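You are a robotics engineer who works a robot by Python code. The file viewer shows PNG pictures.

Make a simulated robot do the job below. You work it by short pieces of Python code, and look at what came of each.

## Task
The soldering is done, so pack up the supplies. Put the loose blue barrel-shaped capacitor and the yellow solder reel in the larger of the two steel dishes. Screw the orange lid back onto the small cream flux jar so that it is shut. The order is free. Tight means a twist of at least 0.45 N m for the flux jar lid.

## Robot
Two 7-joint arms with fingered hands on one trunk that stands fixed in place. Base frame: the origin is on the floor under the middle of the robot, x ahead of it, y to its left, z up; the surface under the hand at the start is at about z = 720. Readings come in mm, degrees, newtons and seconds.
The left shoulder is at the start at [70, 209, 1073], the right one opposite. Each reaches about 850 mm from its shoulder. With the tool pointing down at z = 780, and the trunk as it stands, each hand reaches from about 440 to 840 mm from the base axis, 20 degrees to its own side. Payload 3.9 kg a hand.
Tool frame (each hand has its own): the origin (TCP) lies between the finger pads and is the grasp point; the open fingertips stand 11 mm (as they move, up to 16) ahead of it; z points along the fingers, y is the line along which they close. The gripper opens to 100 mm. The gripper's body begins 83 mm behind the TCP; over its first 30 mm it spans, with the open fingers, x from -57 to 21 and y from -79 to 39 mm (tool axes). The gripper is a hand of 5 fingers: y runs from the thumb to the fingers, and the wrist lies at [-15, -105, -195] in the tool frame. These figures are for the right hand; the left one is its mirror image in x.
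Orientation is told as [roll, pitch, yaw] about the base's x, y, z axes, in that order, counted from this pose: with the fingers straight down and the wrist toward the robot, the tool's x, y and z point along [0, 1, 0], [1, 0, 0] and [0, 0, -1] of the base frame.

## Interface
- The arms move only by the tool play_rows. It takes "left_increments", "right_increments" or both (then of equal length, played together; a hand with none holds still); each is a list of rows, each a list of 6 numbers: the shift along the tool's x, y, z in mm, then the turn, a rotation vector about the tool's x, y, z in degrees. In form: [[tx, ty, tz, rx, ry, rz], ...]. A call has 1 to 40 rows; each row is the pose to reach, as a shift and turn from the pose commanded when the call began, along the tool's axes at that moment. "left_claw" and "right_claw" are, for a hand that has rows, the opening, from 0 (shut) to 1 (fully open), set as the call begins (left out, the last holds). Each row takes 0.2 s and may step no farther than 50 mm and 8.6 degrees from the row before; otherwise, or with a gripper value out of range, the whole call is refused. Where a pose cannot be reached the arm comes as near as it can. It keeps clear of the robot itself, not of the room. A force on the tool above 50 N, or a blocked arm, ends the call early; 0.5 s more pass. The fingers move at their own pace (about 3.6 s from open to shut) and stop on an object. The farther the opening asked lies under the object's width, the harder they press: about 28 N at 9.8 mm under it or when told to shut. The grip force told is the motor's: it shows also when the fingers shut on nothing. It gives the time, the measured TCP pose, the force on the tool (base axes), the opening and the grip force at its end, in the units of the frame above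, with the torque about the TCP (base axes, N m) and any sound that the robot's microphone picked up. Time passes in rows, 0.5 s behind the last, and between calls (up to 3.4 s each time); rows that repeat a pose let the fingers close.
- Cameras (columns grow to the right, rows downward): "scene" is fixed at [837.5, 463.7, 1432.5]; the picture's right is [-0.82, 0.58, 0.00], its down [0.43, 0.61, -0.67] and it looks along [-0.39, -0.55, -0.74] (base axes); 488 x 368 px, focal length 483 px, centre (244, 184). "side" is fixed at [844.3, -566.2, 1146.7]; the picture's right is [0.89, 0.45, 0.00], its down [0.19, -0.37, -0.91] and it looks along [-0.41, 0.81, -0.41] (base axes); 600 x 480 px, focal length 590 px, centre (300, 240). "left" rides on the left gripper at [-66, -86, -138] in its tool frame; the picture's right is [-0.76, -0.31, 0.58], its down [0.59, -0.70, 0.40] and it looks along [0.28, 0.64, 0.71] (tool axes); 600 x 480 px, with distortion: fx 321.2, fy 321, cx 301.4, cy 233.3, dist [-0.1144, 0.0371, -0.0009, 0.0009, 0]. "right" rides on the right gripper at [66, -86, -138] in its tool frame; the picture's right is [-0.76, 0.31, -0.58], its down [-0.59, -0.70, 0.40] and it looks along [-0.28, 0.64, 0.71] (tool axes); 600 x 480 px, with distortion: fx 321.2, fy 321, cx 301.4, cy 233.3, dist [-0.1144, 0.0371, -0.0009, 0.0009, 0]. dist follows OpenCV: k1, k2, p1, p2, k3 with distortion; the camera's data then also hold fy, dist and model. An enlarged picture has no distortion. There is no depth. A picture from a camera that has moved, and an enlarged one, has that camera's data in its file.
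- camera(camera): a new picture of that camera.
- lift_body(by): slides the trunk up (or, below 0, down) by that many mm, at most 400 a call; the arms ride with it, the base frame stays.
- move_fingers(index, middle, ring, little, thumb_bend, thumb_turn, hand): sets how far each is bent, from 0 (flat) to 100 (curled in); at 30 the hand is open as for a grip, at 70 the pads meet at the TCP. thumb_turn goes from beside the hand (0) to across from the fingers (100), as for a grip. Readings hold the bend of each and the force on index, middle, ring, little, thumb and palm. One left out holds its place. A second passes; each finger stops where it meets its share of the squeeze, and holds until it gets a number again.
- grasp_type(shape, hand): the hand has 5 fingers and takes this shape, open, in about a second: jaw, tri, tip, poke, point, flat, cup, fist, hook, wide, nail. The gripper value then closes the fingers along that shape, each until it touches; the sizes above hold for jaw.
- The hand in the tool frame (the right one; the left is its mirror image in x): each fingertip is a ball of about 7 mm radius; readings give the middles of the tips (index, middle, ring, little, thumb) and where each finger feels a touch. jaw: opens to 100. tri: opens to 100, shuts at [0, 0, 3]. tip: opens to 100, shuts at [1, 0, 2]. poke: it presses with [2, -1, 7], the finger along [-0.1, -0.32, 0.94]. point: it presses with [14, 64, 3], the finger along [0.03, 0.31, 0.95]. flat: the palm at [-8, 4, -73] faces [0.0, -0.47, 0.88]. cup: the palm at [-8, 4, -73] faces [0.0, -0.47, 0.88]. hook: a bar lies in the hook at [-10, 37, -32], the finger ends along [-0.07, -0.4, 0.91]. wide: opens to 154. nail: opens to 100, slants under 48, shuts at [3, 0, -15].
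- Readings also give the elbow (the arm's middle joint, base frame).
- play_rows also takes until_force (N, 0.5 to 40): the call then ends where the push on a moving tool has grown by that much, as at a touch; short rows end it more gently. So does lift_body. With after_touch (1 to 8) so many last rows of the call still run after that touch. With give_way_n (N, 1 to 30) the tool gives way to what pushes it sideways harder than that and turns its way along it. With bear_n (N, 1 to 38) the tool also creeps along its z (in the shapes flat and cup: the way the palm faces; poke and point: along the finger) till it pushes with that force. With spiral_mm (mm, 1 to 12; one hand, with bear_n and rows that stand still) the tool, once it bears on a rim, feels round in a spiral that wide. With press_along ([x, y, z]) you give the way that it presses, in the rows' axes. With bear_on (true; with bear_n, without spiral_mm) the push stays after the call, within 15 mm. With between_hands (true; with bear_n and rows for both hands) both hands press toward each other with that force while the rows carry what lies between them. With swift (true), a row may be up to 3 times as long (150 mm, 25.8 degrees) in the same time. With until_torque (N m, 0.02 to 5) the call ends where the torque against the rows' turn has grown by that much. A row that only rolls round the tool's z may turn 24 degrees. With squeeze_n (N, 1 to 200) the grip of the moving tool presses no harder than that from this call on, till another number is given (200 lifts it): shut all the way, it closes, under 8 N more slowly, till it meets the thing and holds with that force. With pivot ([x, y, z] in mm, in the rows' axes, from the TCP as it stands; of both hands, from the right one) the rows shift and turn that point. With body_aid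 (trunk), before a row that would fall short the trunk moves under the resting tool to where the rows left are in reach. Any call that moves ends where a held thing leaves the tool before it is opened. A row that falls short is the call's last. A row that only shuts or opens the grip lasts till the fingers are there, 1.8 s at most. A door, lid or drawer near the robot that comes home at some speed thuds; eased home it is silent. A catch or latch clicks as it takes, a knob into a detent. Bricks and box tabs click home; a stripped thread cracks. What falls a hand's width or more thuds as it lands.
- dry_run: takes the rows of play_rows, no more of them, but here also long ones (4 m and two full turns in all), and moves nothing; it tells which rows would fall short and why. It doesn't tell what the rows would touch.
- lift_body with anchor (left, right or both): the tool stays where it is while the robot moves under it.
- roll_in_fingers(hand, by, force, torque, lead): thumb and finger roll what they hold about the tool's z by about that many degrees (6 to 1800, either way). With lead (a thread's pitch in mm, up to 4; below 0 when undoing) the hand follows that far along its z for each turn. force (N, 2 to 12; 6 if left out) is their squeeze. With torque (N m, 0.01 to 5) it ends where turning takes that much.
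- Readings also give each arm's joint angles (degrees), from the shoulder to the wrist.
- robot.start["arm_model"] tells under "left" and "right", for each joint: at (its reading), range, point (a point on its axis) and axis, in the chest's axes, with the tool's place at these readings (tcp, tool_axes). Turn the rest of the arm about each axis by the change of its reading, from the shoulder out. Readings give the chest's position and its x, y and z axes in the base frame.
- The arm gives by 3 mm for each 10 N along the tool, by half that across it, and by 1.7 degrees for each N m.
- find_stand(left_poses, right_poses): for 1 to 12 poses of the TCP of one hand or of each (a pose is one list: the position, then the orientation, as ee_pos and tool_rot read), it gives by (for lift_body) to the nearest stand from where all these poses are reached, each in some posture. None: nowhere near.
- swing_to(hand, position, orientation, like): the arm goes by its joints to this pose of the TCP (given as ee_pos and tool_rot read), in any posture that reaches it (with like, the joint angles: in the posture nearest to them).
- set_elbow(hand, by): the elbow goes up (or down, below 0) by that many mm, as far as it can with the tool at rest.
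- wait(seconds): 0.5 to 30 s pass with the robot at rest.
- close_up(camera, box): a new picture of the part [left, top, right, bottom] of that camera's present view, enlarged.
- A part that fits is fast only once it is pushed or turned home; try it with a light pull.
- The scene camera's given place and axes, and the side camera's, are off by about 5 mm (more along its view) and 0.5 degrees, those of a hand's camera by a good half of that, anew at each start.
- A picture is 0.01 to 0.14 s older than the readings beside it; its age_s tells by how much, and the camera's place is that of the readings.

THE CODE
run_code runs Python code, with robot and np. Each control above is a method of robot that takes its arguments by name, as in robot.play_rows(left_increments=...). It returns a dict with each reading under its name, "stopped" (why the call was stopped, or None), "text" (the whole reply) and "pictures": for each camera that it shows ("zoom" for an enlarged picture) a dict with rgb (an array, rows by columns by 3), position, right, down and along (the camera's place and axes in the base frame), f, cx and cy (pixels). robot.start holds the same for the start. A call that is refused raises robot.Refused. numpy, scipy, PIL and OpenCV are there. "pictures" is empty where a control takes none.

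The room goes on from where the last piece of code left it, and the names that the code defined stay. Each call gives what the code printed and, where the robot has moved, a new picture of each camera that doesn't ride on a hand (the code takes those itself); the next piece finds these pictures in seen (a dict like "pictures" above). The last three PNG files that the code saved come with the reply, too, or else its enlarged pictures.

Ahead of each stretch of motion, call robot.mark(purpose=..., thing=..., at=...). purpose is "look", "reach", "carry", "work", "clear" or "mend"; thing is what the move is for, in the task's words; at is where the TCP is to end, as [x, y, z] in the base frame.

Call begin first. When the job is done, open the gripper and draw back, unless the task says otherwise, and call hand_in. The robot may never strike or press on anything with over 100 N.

Request:
begin()

```text
The code runs in /workdir/runs/start0.
time_s: 0.0
left_ee_pos: [529.4, 278.7, 1030.3]
left_tool_rot: [-0.1, 0.0, 4.0]
left_wrist_force: [-0.3, 0.1, -0.3]
left_wrist_torque: [0.02, 0.02, 0.01]
left_finger_gap: 100.0
left_grip_force: 0.1
left_shape: jaw
left_bend: [30.0, 30.0, 30.0, 30.0, 30.0, 98.0]
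left_finger forces: [0.0, 0.1, 0.1, 0.1, 0.1, 0.1]
left_fingertips: [[-5.4, 54.9, -0.6], [11.1, 57.3, 4.0], [27.9, 57.1, -0.4], [43.2, 54.4, -21.2], [-0.3, -58.0, 3.4]]
left_joint angles: [169.6, -17.8, -23.5, 113.9, 61.8, -40.3, -36.3]
left_elbow: [147.3, 133.7, 1342.1]
right_ee_pos: [575.0, -166.1, 970.8]
right_tool_rot: [-0.1, -0.1, 4.0]
right_wrist_force: [-0.1, 0.6, -0.1]
right_wrist_torque: [0.02, -0.01, 0.01]
right_finger_gap: 99.7
right_grip_force: 0.0
right_shape: jaw
right_bend: [30.0, 30.0, 30.0, 30.0, 30.0, 98.0]
right_finger forces: [0.0, 0.1, 0.0, 0.0, 0.1, 0.0]
right_fingertips: [[6.2, 54.8, -0.1], [-10.7, 56.7, 3.3], [-28.2, 56.5, 0.0], [-43.5, 53.0, -20.6], [0.8, -57.9, 3.1]]
right_joint angles: [162.6, 6.3, 7.0, 109.1, -17.6, -21.0, 22.9]
right_elbow: [184.4, -237.7, 1337.9]
trunk travel left (down, up): [-715.0, 125.0]
chest position: [-0.3, -1.4, 1074.1]
chest axes: [[1.0, 0.0, 0.0], [0.0, 1.0, 0.0], [0.0, 0.0, 1.0]]
at 0 s; pictures: scene, side
```

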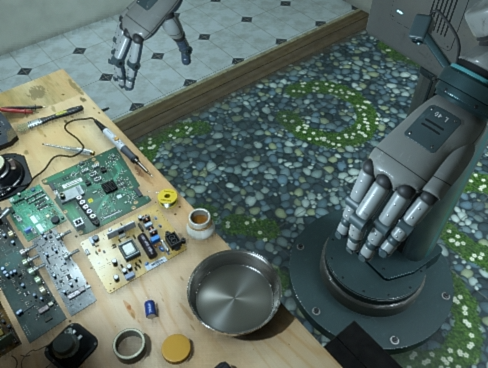

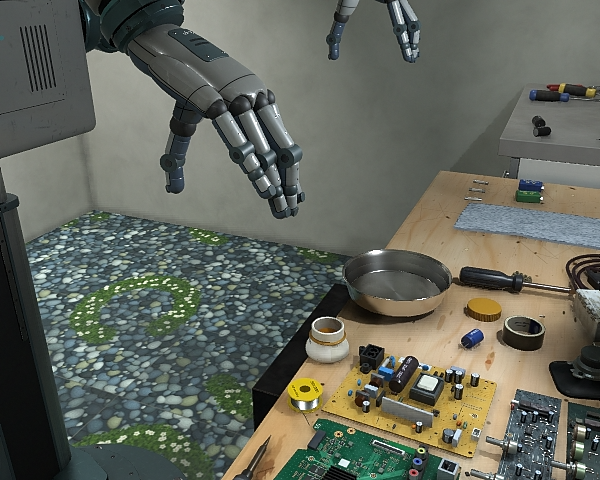

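```python
from PIL import Image
import json
print(robot.start.keys())
print(robot.start['arm_model'])
def save(p,name,scale=1):
    im=Image.fromarray(p['rgb'])
    if scale!=1: im=im.resize((int(im.width*scale),int(im.height*scale)),Image.LANCZOS)
    im.save(name)
L=robot.camera(camera='left'); R=robot.camera(camera='right')
print(L['text'])
print({k:v for k,v in L['pictures']['left'].items() if k!='rgb'})
save(L['pictures']['left'],'l.png',1.5); save(R['pictures']['right'],'r.png',1.5)
z=robot.close_up(camera='scene',box=[100,160,310,368]); save(z['pictures']['zoom'],'z.png')
print(z['text'],{k:v for k,v in z['pictures']['zoom'].items() if k!='rgb'})
```

```text
dict_keys(['stopped', 'text', 'time_s', 'left_ee_pos', 'left_tool_rot', 'left_wrist_force', 'left_wrist_torque', 'left_finger_gap', 'left_grip_force', 'left_shape', 'left_bend', 'left_finger forces', 'left_fingertips', 'left_joint angles', 'left_elbow', 'right_ee_pos', 'right_tool_rot', 'right_wrist_force', 'right_wrist_torque', 'right_finger_gap', 'right_grip_force', 'right_shape', 'right_bend', 'right_finger forces', 'right_fingertips', 'right_joint angles', 'right_elbow', 'trunk travel left (down, up)', 'chest position', 'chest axes', 'pictures', 'arm_model'])
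{'left': {'at': [169.6, -17.77, -23.47, 113.86, 61.81, -40.32, -36.31], 'range': [[-66.0, 170.0], [-23.0, 147.0], [-147.0, 147.0], [2.0, 144.0], [-164.0, 164.0], [-164.0, 164.0], [-172.0, 172.0]], 'point': [[70.0, 139.5, 0.0], [70.0, 208.7, 0.0], [84.8, 182.4, 81.0], [147.0, 132.1, 268.5], [246.3, 179.0, 248.0], [424.0, 286.8, 151.5], [457.0, 289.1, 107.6]], 'axis': [[0.0, -1.0, 0.0], [-0.9836, 0.0, 0.1805], [-0.1719, 0.3052, -0.9366], [-0.3412, 0.8735, 0.3472], [-0.7756, -0.4703, 0.4211], [0.157, -0.6885, 0.7081], [-0.6006, -0.0423, 0.7984]], 'slides': [False, False, False, False, False, False, False], 'tcp': [530.0, 279.2, -43.4], 'tool_axes': [[-0.0703, 0.9975, 0.0], [0.9975, 0.0703, 0.0003], [0.0003, 0.0, -1.0]]}, 'right': {'at': [162.6, 6.32, 7.0, 109.12, -17.63, -21.02, 22.9], 'range': [[-66.0, 170.0], [-23.0, 147.0], [-147.0, 147.0], [2.0, 144.0], [-164.0, 164.0], [-164.0, 164.0], [-172.0, 172.0]], 'point': [[70.0, -139.5, 0.0], [70.0, -208.7, 0.0], [95.7, -218.3, 82.0], [183.9, -236.9, 264.8], [287.8, -222.6, 226.3], [471.4, -188.1, 93.6], [504.4, -185.8, 49.7]], 'axis': [[0.0, -1.0, 0.0], [0.9542, 0.0, -0.2991], [0.2973, -0.1102, 0.9484], [-0.0835, 0.9865, 0.1408], [0.8013, 0.1505, -0.579], [0.6251, -0.7558, -0.1952], [0.6012, 0.0416, -0.798]], 'slides': [False, False, False, False, False, False, False], 'tcp': [575.5, -165.9, -101.2], 'tool_axes': [[-0.0704, 0.9975, -0.0011], [0.9975, 0.0704, 0.0011], [0.0011, -0.001, -1.0]]}}
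taken
{'position': array([ 447.7,  206.9, 1167.5]), 'right': array([-0.2512, -0.7779, -0.576 ]), 'down': array([-0.744 ,  0.5359, -0.3992]), 'along': array([ 0.6191,  0.3283, -0.7133]), 'f': 321.2, 'cx': 301.4, 'cy': 233.3, 'fy': 321.0, 'dist': array([-0.1144,  0.0371, -0.0009,  0.0009,  0.    ]), 'model': 'radial', 'age_s': 0.017}
1.77 times; it has an f, cx and cy of its own {'position': array([ 837.5,  463.7, 1432.5]), 'right': array([-0.8174,  0.5761,  0.    ]), 'down': array([ 0.4276,  0.6067, -0.6702]), 'along': array([-0.3861, -0.5478, -0.7422]), 'f': 855.2, 'cx': 313.0, 'cy': 42.5, 'age_s': 0.033}
at 0 s; pictures: l.png, r.png, z.png
```

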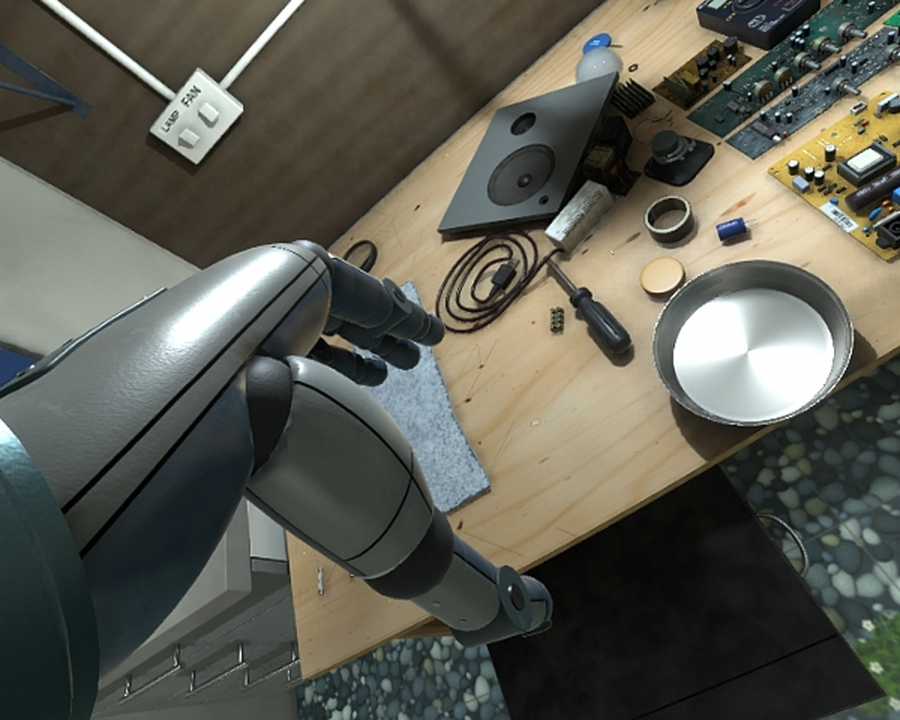

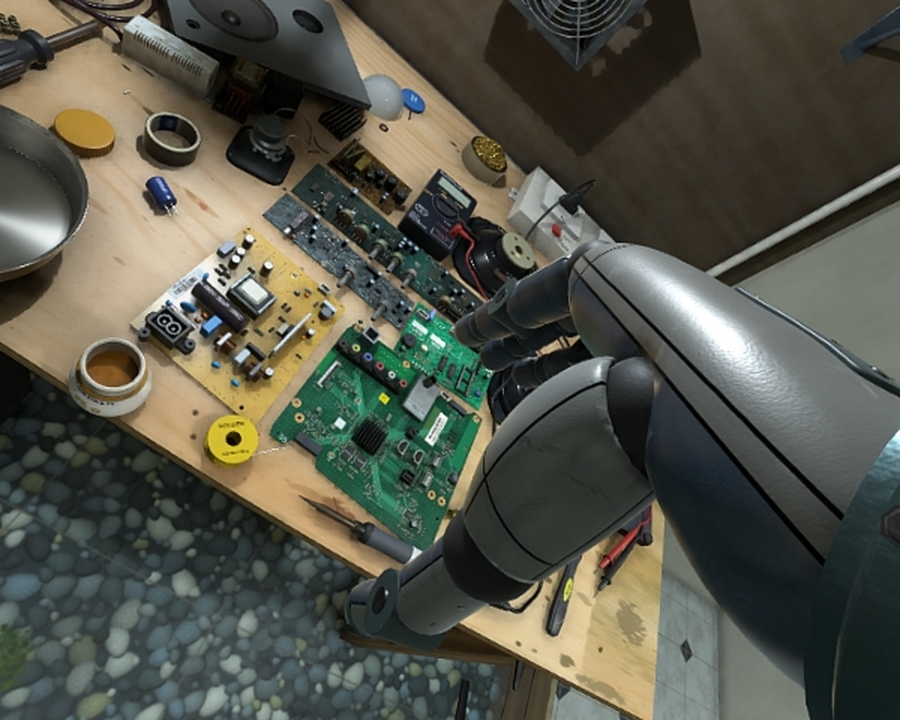

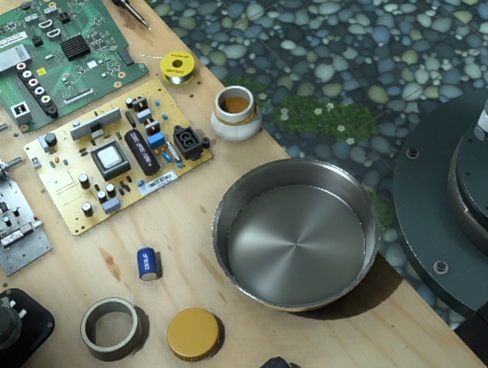

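```python
import cv2
P={}
def zoom(cam,box,name,scale=1.5):
    z=robot.close_up(camera=cam,box=box); p=z['pictures']['zoom']; P[name]=p; p['scale']=scale
    save(p,name+'.png',scale); print(name,p['rgb'].shape,p['f'],p['cx'],p['cy']); return p
def ray(p,u,v):
    if isinstance(p,str): p=P[p]
    s=p.get('scale',1); u=(u+0.5)/s-0.5; v=(v+0.5)/s-0.5
    if 'dist' in p and p['dist'] is not None:
        K=np.array([[p['f'],0,p['cx']],[0,p.get('fy',p['f']),p['cy']],[0,0,1]])
        x,y=cv2.undistortPoints(np.array([[[u,v]]],float),K,np.array(p['dist'],float))[0,0]
    else: x=(u-p['cx'])/p['f']; y=(v-p['cy'])/p['f']
    d=x*np.array(p['right'])+y*np.array(p['down'])+np.array(p['along'])
    return np.array(p['position'],float),d/np.linalg.norm(d)
def onz(p,u,v,z):
    o,d=ray(p,u,v); return o+d*(z-o[2])/d[2]
def tri(*obs):
    A=np.zeros((3,3));b=np.zeros(3);rs=[]
    for o_ in obs:
        o,d=ray(*o_); M=np.eye(3)-np.outer(d,d);A+=M;b+=M@o;rs.append((o,M))
    x=np.linalg.solve(A,b); return x.round(1),[round(float(np.linalg.norm(M@(x-o))),1) for o,M in rs]
def proj(p,X):
    if isinstance(p,str): p=P[p]
    X=np.atleast_2d(X)-np.array(p['position'])
    x=X@np.array(p['right'])/(X@np.array(p['along'])); y=X@np.array(p['down'])/(X@np.array(p['along']))
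    if 'dist' in p and p['dist'] is not None:
        k1,k2,p1,p2,k3=p['dist']; r2=x*x+y*y; c=1+k1*r2+k2*r2*r2
        x,y=x*c+2*p1*x*y+p2*(r2+2*x*x), y*c+p1*(r2+2*y*y)+2*p2*x*y
    s=p.get('scale',1)
    return np.stack([(x*p['f']+p['cx']+0.5)*s-0.5,(y*p.get('fy',p['f'])+p['cy']+0.5)*s-0.5],1)
P['L0']=L['pictures']['left'];P['L0']['scale']=1.5
P['R0']=R['pictures']['right'];P['R0']['scale']=1.5
zoom('side',[270,305,410,417],'sA')
zoom('side',[440,275,560,371],'sB')
zoom('side',[330,225,470,337],'sC')
```

```text
sA (480, 600, 3) 2530.5 128.6 -278.6
sB (480, 600, 3) 2952.2 -700.0 -175.0
sC (480, 600, 3) 2530.5 -128.6 64.3
at 0 s; pictures: sA.png, sB.png, sC.png
```

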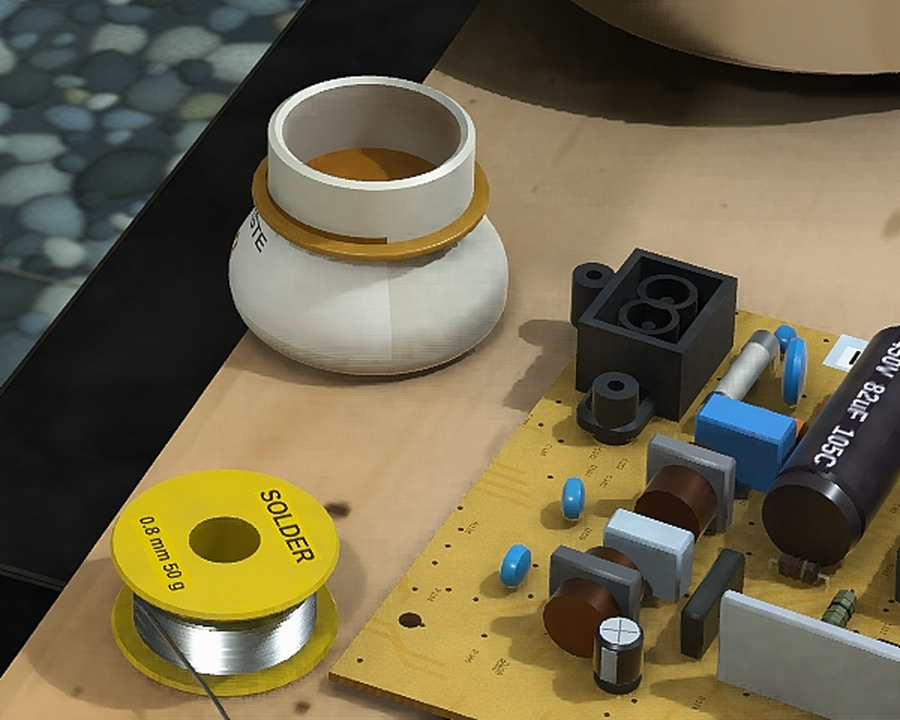

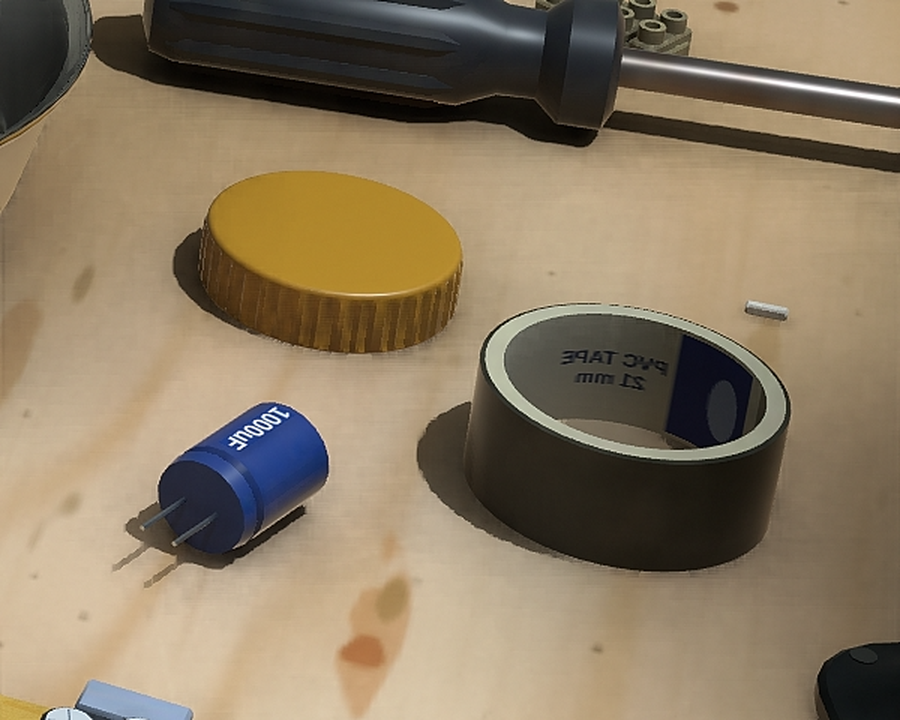

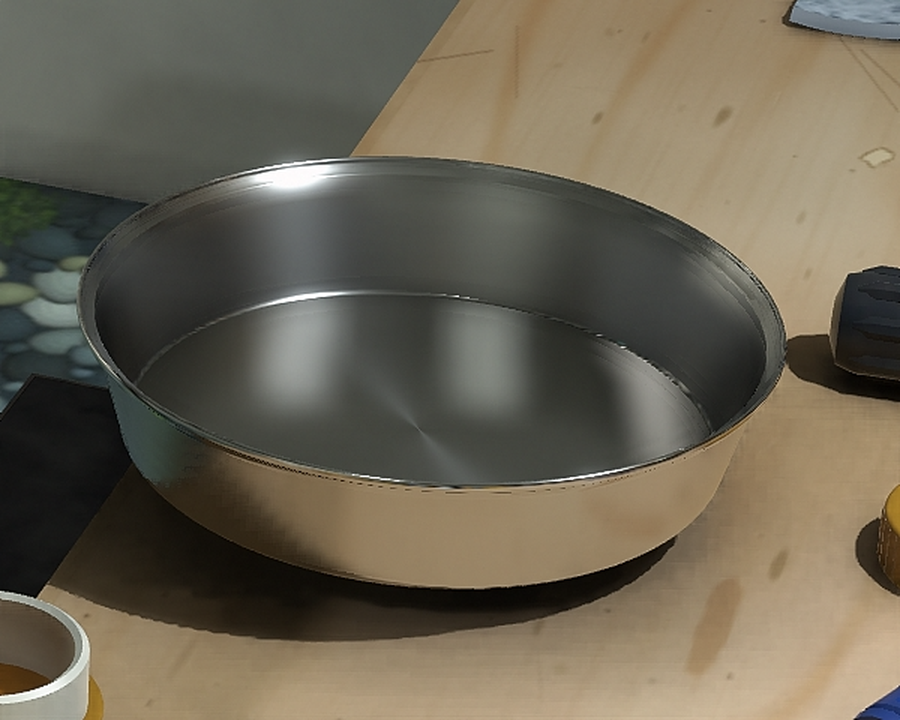

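```python
zoom('scene',[140,175,232,245],'cA',2)
zoom('scene',[105,290,208,368],'cB',2)
zoom('scene',[170,240,300,338],'cC',2)
```

```text
cA (368, 488, 3) 2541.3 548.9 47.3
cB (368, 488, 3) 2280.6 656.8 -500.1
cC (368, 488, 3) 1814.6 277.8 -210.2
at 0 s; pictures: cA.png, cB.png, cC.png
```

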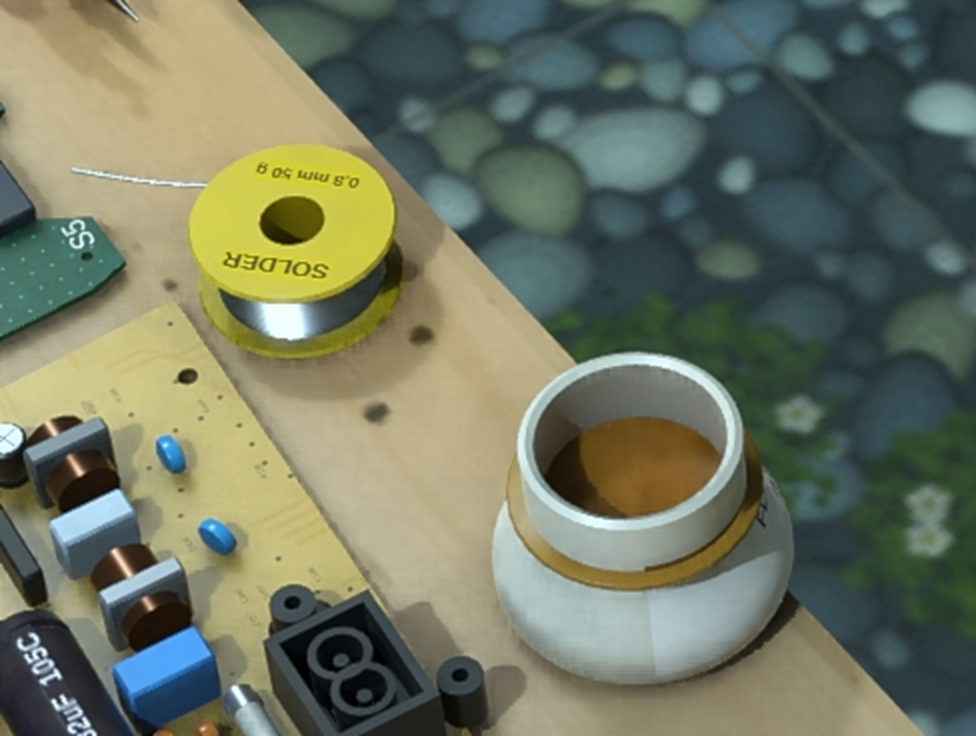

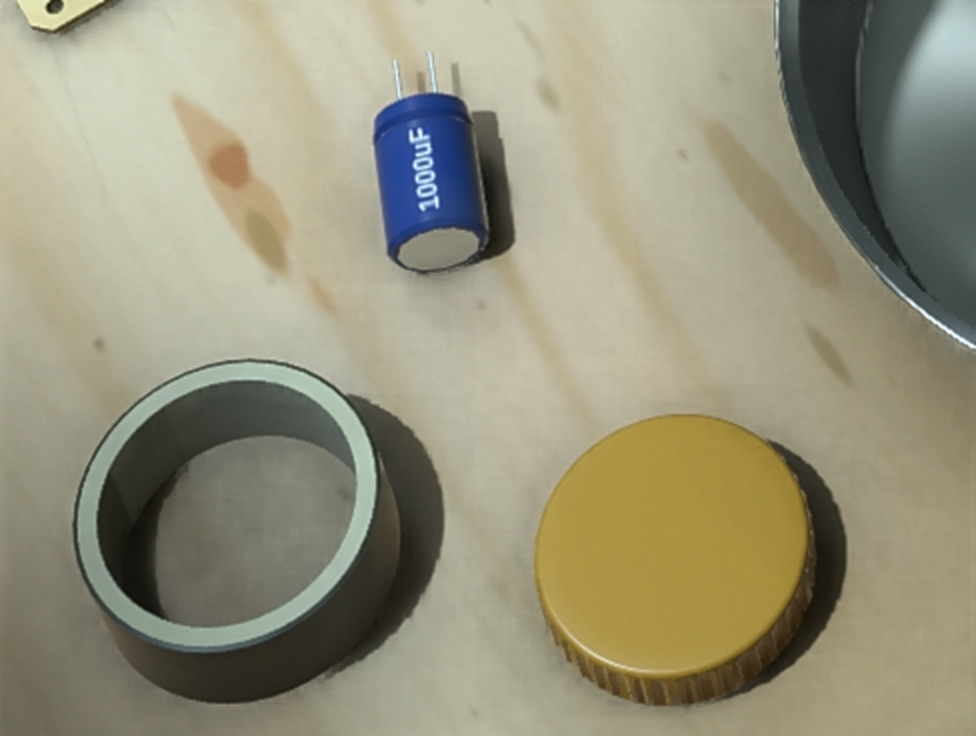

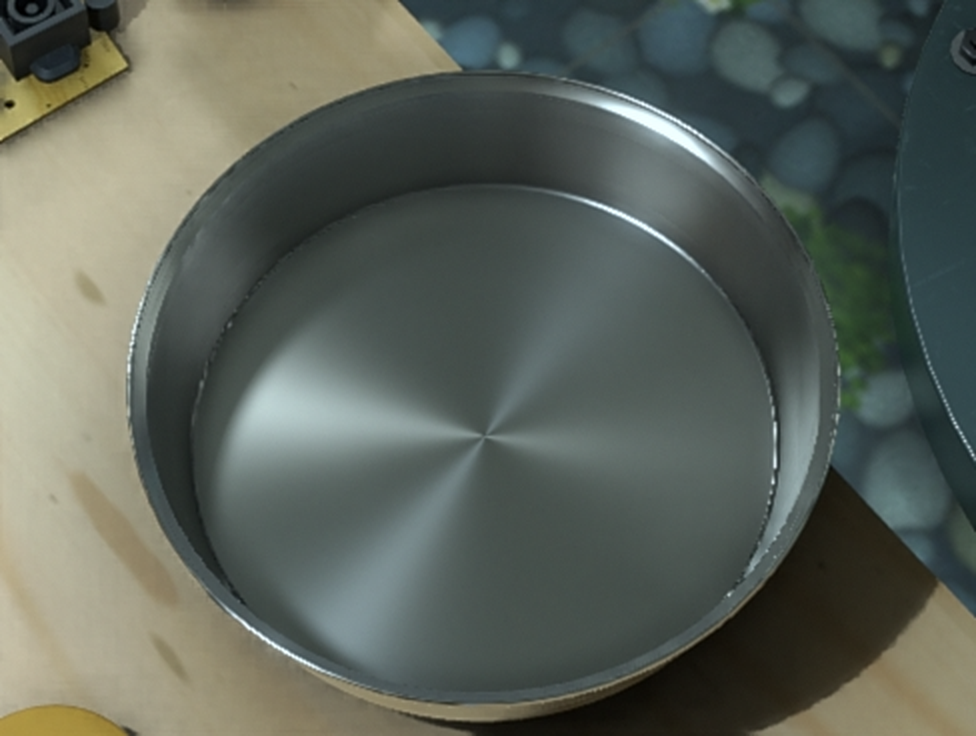

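```python
zoom('right',[30,200,200,336],'rA')
zoom('right',[20,50,160,162],'rB')
zoom('right',[220,30,370,150],'rC')
```

```text
rA (479, 600, 3) 1004.5 921.2 120.2
rB (479, 600, 3) 1181.4 1134.7 742.6
rC (479, 600, 3) 1185.9 325.6 788.5
at 0 s; pictures: rA.png, rB.png, rC.png
```

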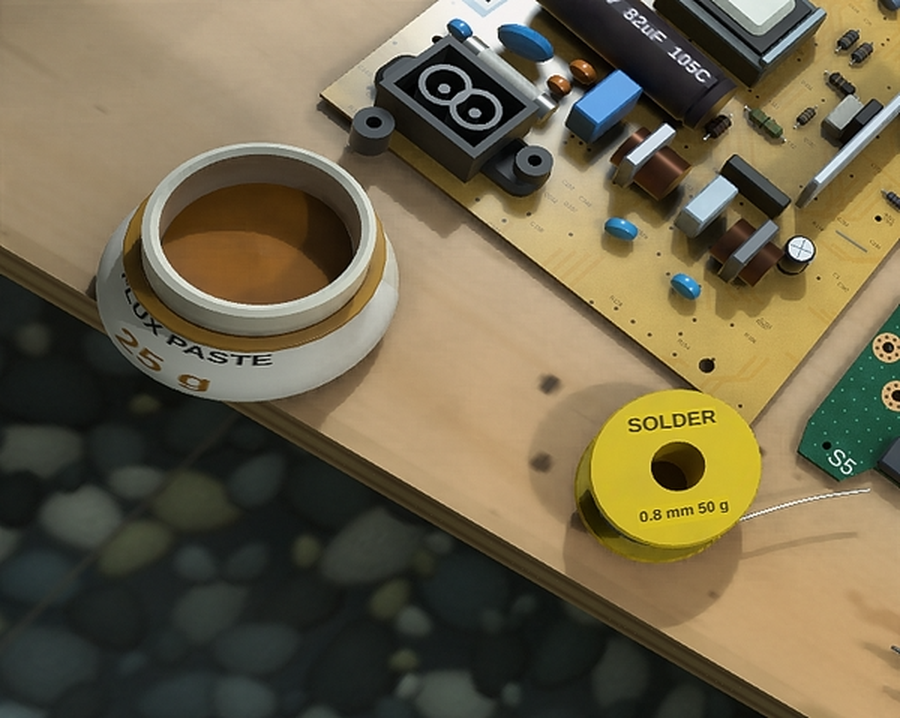

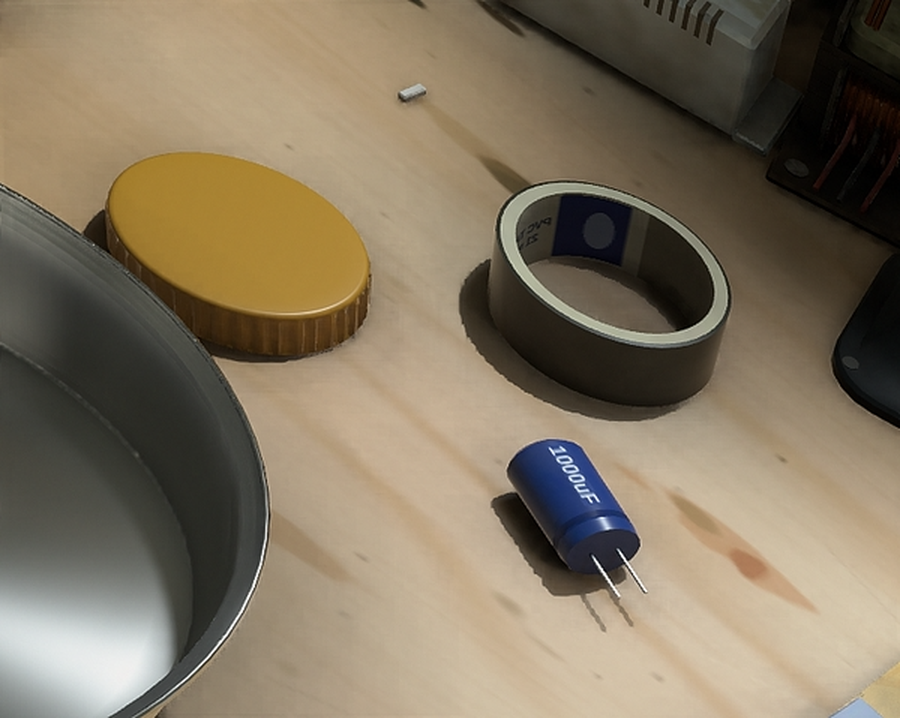

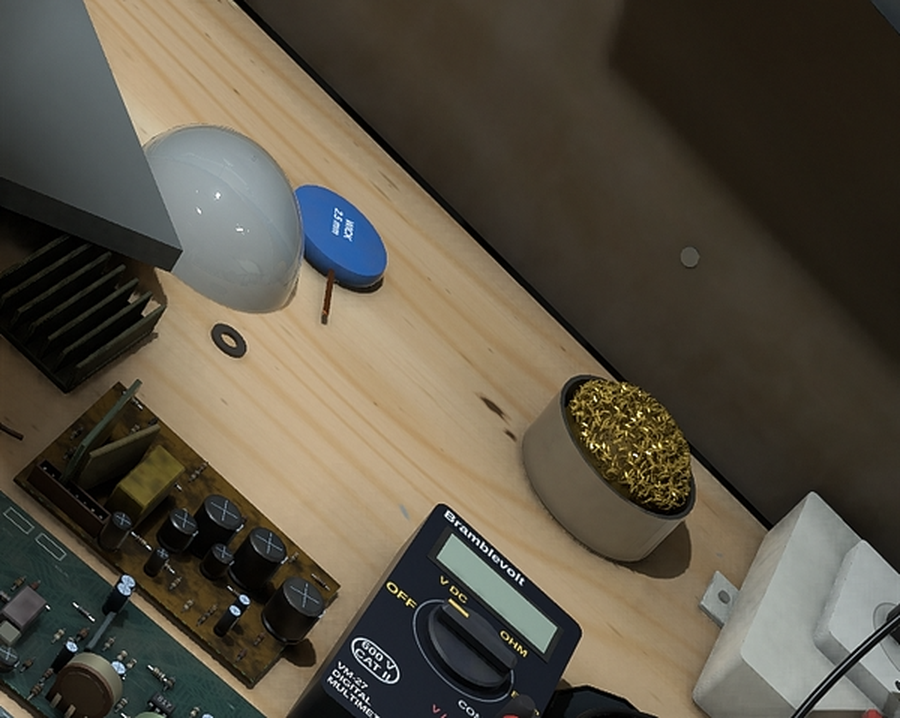

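```python
zoom('left',[410,110,530,206],'lB')
zoom('left',[420,160,590,296],'lC')
zoom('left',[480,60,600,180],'lD')
print('reel top',tri(('sA',224,539),('cA',292,220),('rA',678,466)))
print('board hole',tri(('sA',410,619),('cA',187,376),('rA',707,366)))
print('knot',tri(('sA',337,509),('cA',376,411),('rA',549,383)))
print('post1',tri(('sA',593,274),('cA',459,675),('rA',372,122)))
print('post2',tri(('sA',616,386),('cA',292,603),('rA',533,161)))
print('jar top',tri(('sA',371,131),('cA',630,440),('rA',259,231)))
print('lid top',tri(('sB',334,233),('cB',673,544),('rB',237,234)))
print('lead1',tri(('sB',143,528),('cB',430,53),('rB',618,597)))
print('lead2',tri(('sB',174,544),('cB',395,61),('rB',646,591)))
print('knot',tri(('sB',362,651),('cB',228,165),('rB',744,564)))
print('spot',tri(('sB',597,649),('cB',99,344),('rB',781,458)))
print('dish',tri(('sC',418,428),('cC',484,436)))
```

```text
lB (479, 600, 3) 1442.8 -493.9 596.2
lC (479, 600, 3) 1006.4 -377.0 256.2
lD (479, 600, 3) 1149.6 -613.7 676.2
reel top (array([ 613.8, -108.3,  738. ]), [3.5, 1.6, 2.8])
board hole (array([643. , -98. , 724.4]), [4.0, 1.8, 3.1])
knot (array([618.4, -73.5, 721.5]), [3.8, 1.7, 2.9])
post1 (array([639.3,  -6. , 735.2]), [4.1, 1.6, 3.3])
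post2 (array([655. , -35.6, 734.6]), [4.3, 1.9, 3.4])
jar top (array([597.7, -15. , 759.4]), [3.8, 1.1, 3.5])
lid top (array([749.3, 158.7, 734.2]), [6.1, 3.0, 4.3])
lead1 (array([739.6,  56.9, 730.6]), [5.6, 3.0, 3.8])
lead2 (array([745.2,  54.8, 730.7]), [5.4, 3.1, 3.6])
knot (array([776.3,  51.5, 722. ]), [5.9, 2.8, 3.9])
spot (array([809.1,  68.3, 722.1]), [6.3, 3.6, 3.8])
dish (array([632.2, 143.2, 738. ]), [2.1, 2.1])
at 0 s; pictures: lB.png, lC.png, lD.png
```

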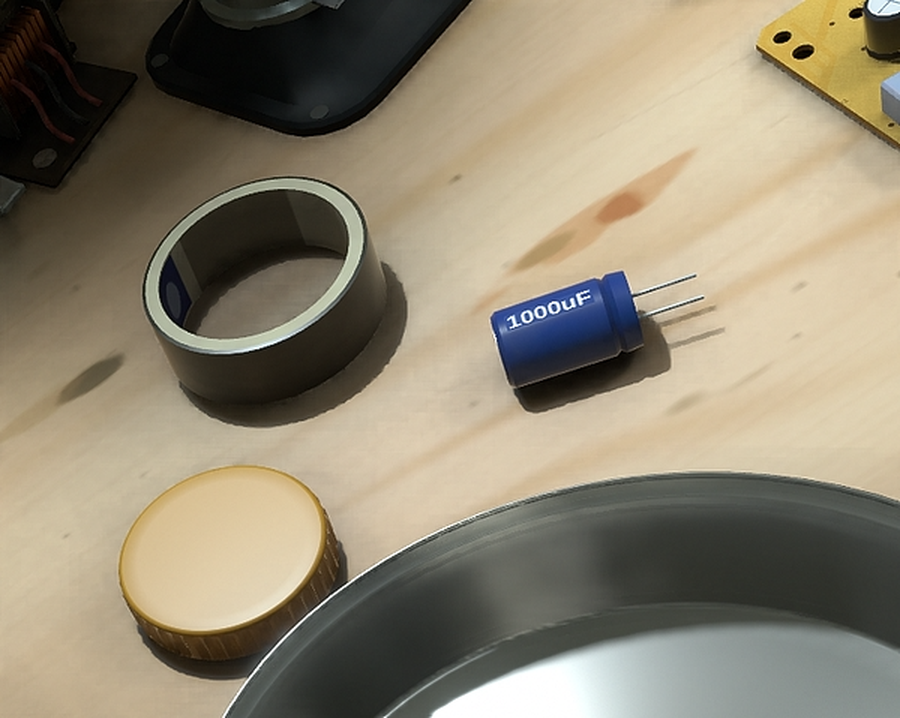

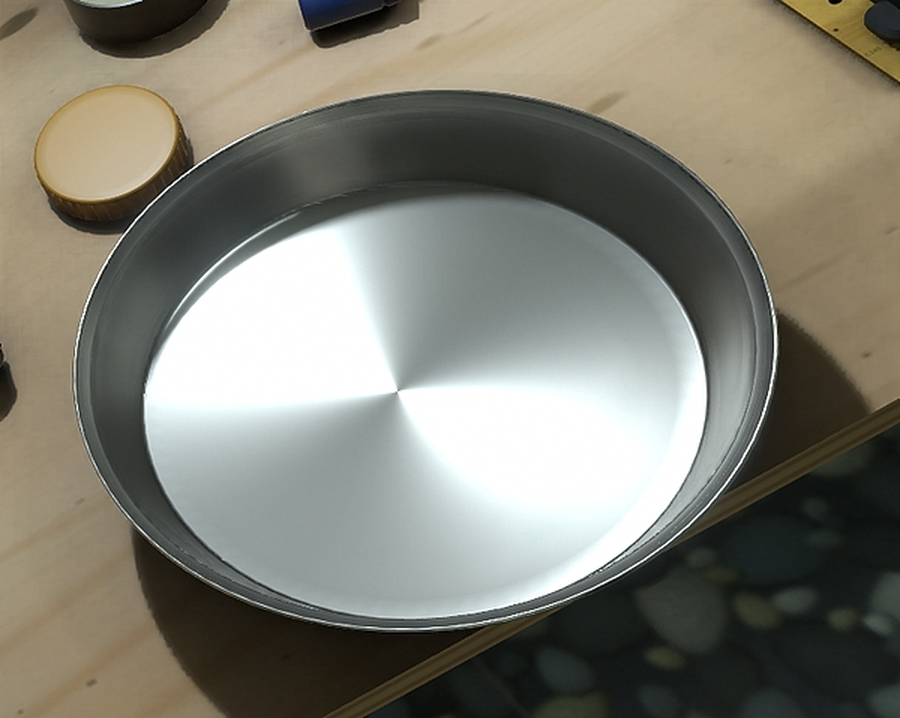

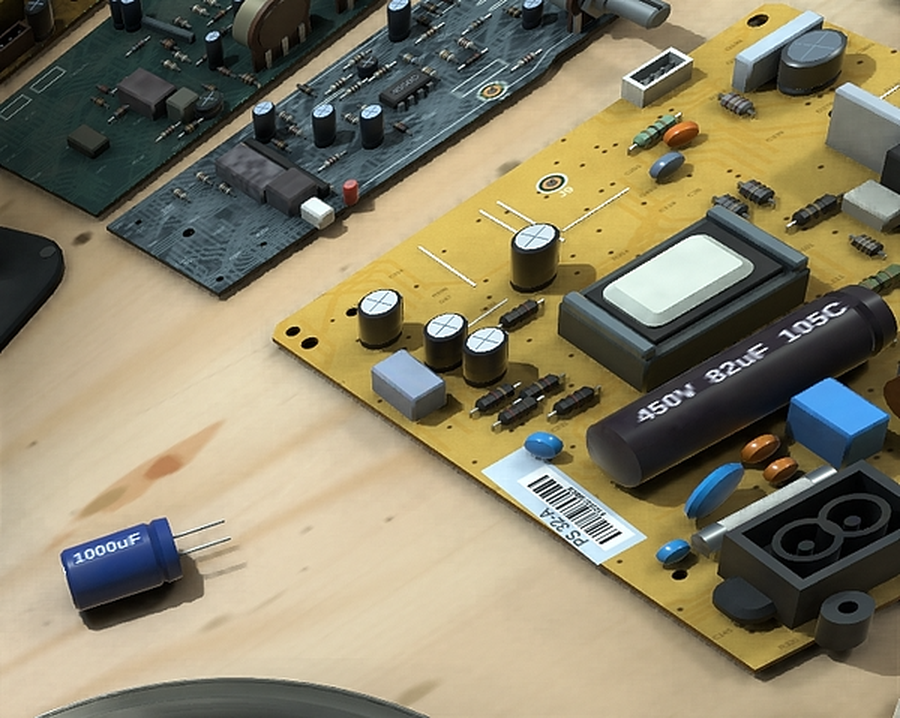

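```python
from scipy.optimize import least_squares
from scipy.spatial.transform import Rotation as Rot
CAMOF=lambda n:{'s':'side','c':'scene','r':'right','l':'left'}[n[0].lower()]
OBS={
'reel':[('sA',224,539),('cA',292,220),('rA',678,466)],
'bh':[('sA',410,619),('cA',187,376),('rA',707,366)],
'Tk1':[('sA',337,509),('cA',376,411),('rA',549,383)],
'p1':[('sA',593,274),('cA',459,675),('rA',372,122),('lD',847,607)],
'p2':[('sA',616,386),('cA',292,603),('rA',533,161)],
'jar':[('sA',371,131),('cA',630,440),('rA',259,231)],
'lid':[('sB',334,233),('cB',673,544),('rB',237,234),('lB',224,549)],
'ld1':[('sB',143,528),('cB',430,53),('rB',618,597),('lB',703,297)],
'ld2':[('sB',174,544),('cB',395,61),('rB',646,591),('lB',695,276)],
'Tk2':[('sB',362,651),('cB',228,165),('rB',744,564),('lB',619,206)],
'Tsp':[('sB',597,649),('cB',99,344),('rB',781,458),('lB',456,178)],
'dish':[('sC',418,428),('cC',484,436),('lC',398,392)],
}
cams=['scene','side','left','right']
CORR={c:np.zeros(6) for c in cams}
RAW={}
def corrected(name,corr):
    if name not in RAW: RAW[name]={k:np.array(P[name][k],float) for k in ('position','right','down','along')}
    r=RAW[name]; M=np.stack([r['right'],r['down'],r['along']],1)
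    c=corr[CAMOF(name)]
    M2=M@Rot.from_rotvec(np.radians(c[3:])).as_matrix()
    q=dict(P[name]); q['position']=r['position']+M@c[:3]; q['right'],q['down'],q['along']=M2.T
    return q
KNOWN={}
def bundle(verbose=True):
    global CORR,PTS,ZT
    keys=list(OBS); X0=np.concatenate([tri(*OBS[k])[0] if len(OBS[k])>1 else KNOWN[k][0] for k in keys])
    def res(x):
        corr={c:x[6*i:6*i+6] for i,c in enumerate(cams)}; zt=x[24]; X=x[25:].reshape(-1,3); out=[]
        Q={}
        for k,Xk in zip(keys,X):
            for n,u,v in OBS[k]:
                if n not in Q: Q[n]=corrected(n,corr)
                q=Q[n]; d=np.linalg.norm(Xk-q['position'])
                out+=list((proj(q,Xk)[0]-[u,v])/(q['f']*q.get('scale',1))*d/0.4)
            if k[0]=='T': out.append((Xk[2]-zt)/0.2)
            if k in KNOWN: out+=list((Xk-KNOWN[k][0])/KNOWN[k][1])
        for c in cams:
            s=np.array([4,4,7,.4,.4,.4]) if c in('scene','side') else np.array([2.3,2.3,4,.25,.25,.25])
            out+=list(corr[c]/s)
        out.append((zt-ZT0[0])/ZT0[1])
        return np.array(out)
    r=least_squares(res,np.r_[np.zeros(24),720,X0])
    CORR={c:r.x[6*i:6*i+6] for i,c in enumerate(cams)}; ZT=r.x[24]
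    PTS=dict(zip(keys,r.x[25:].reshape(-1,3)))
    for n in list(P): 
        q=corrected(n,CORR)
        for k in ('position','right','down','along'): P[n][k]=q[k]
    if verbose:
        print('cost',r.cost,'zt',ZT)
        for c in cams: print(c,CORR[c].round(2))
        for k in keys: print(k,PTS[k].round(1),tri(*OBS[k])[1] if len(OBS[k])>1 else '')
ZT0=(720,3)
bundle()
def zoom(cam,box,name,scale=1.5):
    z=robot.close_up(camera=cam,box=[int(round(b)) for b in box]); p=z['pictures']['zoom']; P[name]=p; p['scale']=scale
    RAW.pop(name,None); P[name]=corrected(name,CORR)
    save(p,name+'.png',scale); return P[name]
def shot(cam,name,scale=1.5):
    p=robot.camera(camera=cam)['pictures'][cam]; P[name]=p; p['scale']=scale
    RAW.pop(name,None); P[name]=corrected(name,CORR)
    save(p,name+'.png',scale); return P[name]
zoom('side',[150,120,310,248],'sH')
zoom('scene',[95,20,205,103],'cH',2)
zoom('scene',[320,190,430,273],'cH2',2)
```

```text
cost 12.330315935119847 zt 719.5769175853106
scene [-0.67 -2.06 -4.1  -0.12 -0.13  0.03]
side [-0.58  1.96  8.01 -0.33 -0.25  0.18]
left [-0.41 -0.25 -2.33  0.04  0.07  0.11]
right [-0.08 -0.16  2.09  0.14  0.09 -0.03]
reel [ 614.8 -111.1  736.4] [0.0, 0.1, 0.1]
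bh [ 643.8 -100.7  722.9] [0.1, 0.1, 0.1]
Tk1 [619.2 -76.2 719.6] [0.2, 0.2, 0.2]
p1 [639.7  -8.9 732.9] [0.1, 0.1, 0.1, 0.1]
p2 [655.6 -38.5 732.5] [0.1, 0.1, 0.1]
jar [598.2 -17.9 756.9] [0.1, 0.1, 0.2]
lid [749.  155.9 730.7] [0.3, 0.3, 0.2, 0.5]
ld1 [739.6  54.2 727.8] [0.2, 0.2, 0.2, 0.1]
ld2 [745.3  52.1 727.9] [0.0, 0.2, 0.5, 0.3]
Tk2 [776.4  48.9 719.6] [0.1, 0.3, 0.6, 0.4]
Tsp [809.   65.9 719.5] [0.1, 0.1, 0.2, 0.1]
dish [630.3 138.9 731.2] [0.1, 0.3, 0.2]
at 0 s; pictures: sH.png, cH.png, cH2.png
```

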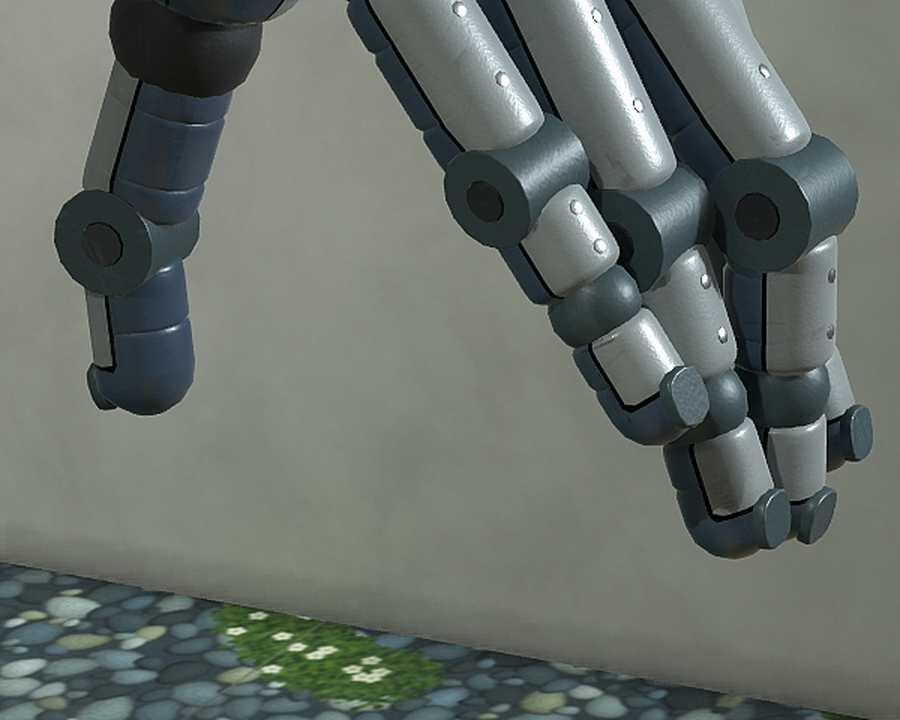

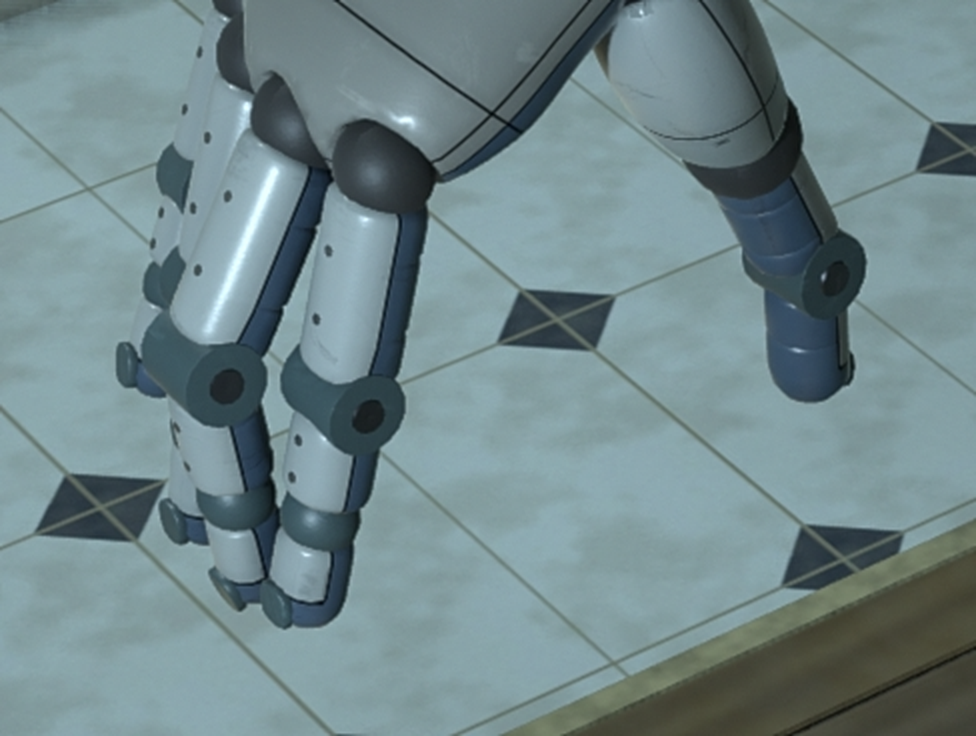

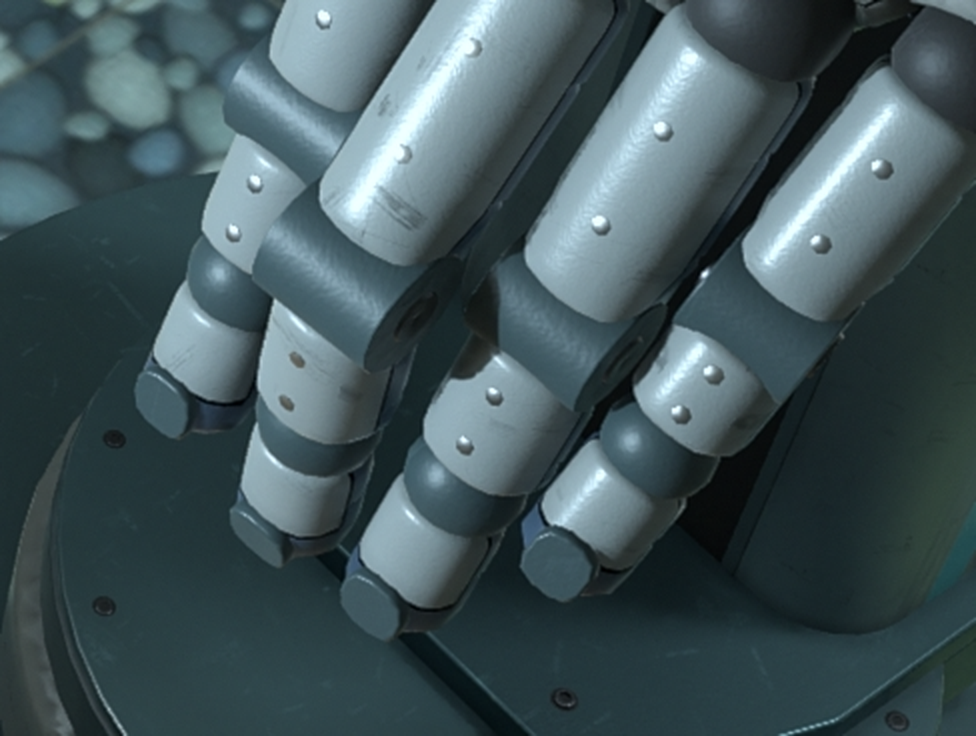

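```python
R0=np.array([[0,1,0],[1,0,0],[0,0,-1]],float).T
def Rm(rpy): return Rot.from_euler('xyz',rpy,degrees=True).as_matrix()@R0
def rpy(M): return Rot.from_matrix(M@R0.T).as_euler('xyz',degrees=True)
S=robot.start
def tips(S,h): return np.array(S[h+'_ee_pos'])+np.array(S[h+'_fingertips'])@Rm(S[h+'_tool_rot']).T
tr=tips(S,'right');tl=tips(S,'left')
print(tr, proj('sH',tr), proj('cH',tr), proj('cH2',tl))
print(tri(('sH',148,371),('cH',805,364)))
print(proj('R0',tr),proj('L0',tl))
def circ(c,r,n=90):
    t=np.linspace(0,2*np.pi,n); return np.array(c)+np.stack([r*np.cos(t),r*np.sin(t),0*t],1)
def fitc(obs,x0):
    def res(x):
        return [np.linalg.norm(onz(n,u,v,x[2])[:2]-x[:2])-x[3] for n,pts in obs for u,v in pts]
    r=least_squares(res,x0); return r.x.round(1),np.abs(r.fun).max().round(2)
print('jar neck',fitc([('sA',[(267,133),(475,132),(371,75),(371,190)]),('cA',[(516,445),(745,435),(635,352),(625,531)]),('rA',[(141,228),(377,232),(258,142),(258,321)])],[598,-18,757,20]))
print('reel',fitc([('sA',[(111,545),(339,540),(228,469),(222,617)]),('cA',[(189,228),(396,215),(298,144),(288,301)]),('rA',[(590,467),(762,465),(682,390),(670,546)])],[614,-111,736,20]))
print('lid',fitc([('sB',[(207,220),(462,252),(310,170),(360,297)]),('cB',[(535,560),(810,530),(685,414),(660,678)]),('rB',[(105,205),(370,270),(185,152),(290,320)]),('lB',[(119,570),(331,530),(245,465),(203,636)])],[749,156,731,22]))
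print('dish rim',fitc([('sC',[(78,300),(788,345),(380,155),(480,490)]),('cC',[(126,390),(840,385),(480,70),(480,705)]),('lC',[(73,375),(779,345),(450,89),(400,631)])],[630,139,770,80]))
print('dish floor',fitc([('sC',[(380,291),(600,335),(200,328)]),('cC',[(192,430),(777,430),(485,184)]),('lC',[(144,410),(708,390),(430,181)])],[630,139,731,70]))
print('tape',fitc([('sB',[(480,362),(791,410),(600,303),(670,464)]),('cB',[(74,525),(380,485),(248,360),(205,650)]),('lB',[(142,300),(368,235),(290,177),(215,354)])],[800,110,741,25]))
for u,v,n in [(0,245,'rA'),(790,712,'rA'),(330,712,'lC'),(895,402,'lC'),(238,0,'cA'),(920,735,'cA')]: print('edge',onz(n,u,v,719.6).round(1))
for u,v,n in [(329,675,'sA'),(321,96,'rA'),(272,340,'lD'),(755,668,'lD')]: print('board',onz(n,u,v,723).round(1))
for u,v,n in [(797,447,'rA'),(845,478,'rA'),(810,408,'rA')]: print('green',onz(n,u,v,723).round(1))
print('cap ends',tri(('sB',203,506),('rB',602,551)),onz('cB',438,248,727.8), onz('cB',379,185,727.8),onz('cB',481,172,727.8))
print('wire',tri(('cA',72,170),('rA',869,490)))
```

```text
[[ 629.23376977 -156.09230012  970.98482267]
 [ 632.31430343 -172.8240791   967.61764516]
 [ 633.32932687 -190.2900346   970.94782924]
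 [ 630.8667098  -205.76353368  991.56836132]
 [ 517.19110155 -169.3458634   967.59755867]] [[819.93269609 431.09255444]
 [785.13104298 493.66772984]
 [731.74094555 514.20438121]
 [655.6114225  404.81831558]
 [150.22685369 366.86276956]] [[290.31017518 586.55394176]
 [237.28795188 561.90406643]
 [187.04447488 501.71158759]
 [140.24169038 360.87956802]
 [796.32532769 360.76370027]] [[190.34189926 363.34571744]
 [274.96899119 487.16618921]
 [393.51683854 559.51207609]
 [553.91883346 530.35796623]
 [823.37051206 -43.01173702]]
(array([ 515.9, -168.6,  966.6]), [0.2, 0.2])
[[474.091771   332.05307578]
 [498.77834949 355.1662077 ]
 [531.49809912 375.29569535]
 [588.14679152 384.22110285]
 [374.75570696 605.79828103]] [[428.64467879 328.77430658]
 [406.27088577 351.56094627]
 [373.33947278 369.72357369]
 [316.61513216 376.82499723]
 [528.93788088 599.75464258]]
jar neck (array([598.5, -18.1, 757.1,  19.3]), np.float64(0.49))
reel (array([ 614.8, -111.2,  736. ,   18.7]), np.float64(0.32))
lid (array([749.1, 155.7, 730.8,  21.9]), np.float64(0.66))
dish rim (array([630.5, 138.8, 760.8,  75. ]), np.float64(1.01))
dish floor (array([630.5, 138.5, 731.7,  63.2]), np.float64(0.35))
tape (array([804.7, 113.7, 740.3,  24.1]), np.float64(0.34))
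edge [578.9  20.5 719.6]
edge [ 588.7 -168.5  719.6]
edge [567.8 199.5 719.6]
edge [575.5  58.6 719.6]
edge [ 590.5 -180.1  719.6]
edge [578.2  38.4 719.6]
board [ 637.8 -119.1  723. ]
board [641.8   5.2 723. ]
board [789.7   9.8 723. ]
board [642.    5.6 723. ]
green [ 640.4 -130.7  723. ]
green [ 641.2 -145.1  723. ]
green [ 650.7 -127.2  723. ]
cap ends (array([746.9,  64.4, 727.9]), [0.2, 0.2]) [755.35566494  87.56371188 727.8       ] [758.11533858  71.51368288 727.8       ] [742.82754252  79.34190724 727.8       ]
wire (array([ 639.7, -151.1,  729.3]), [0.0, 0.0])
at 0 s; pictures: none, as the robot has not moved
```

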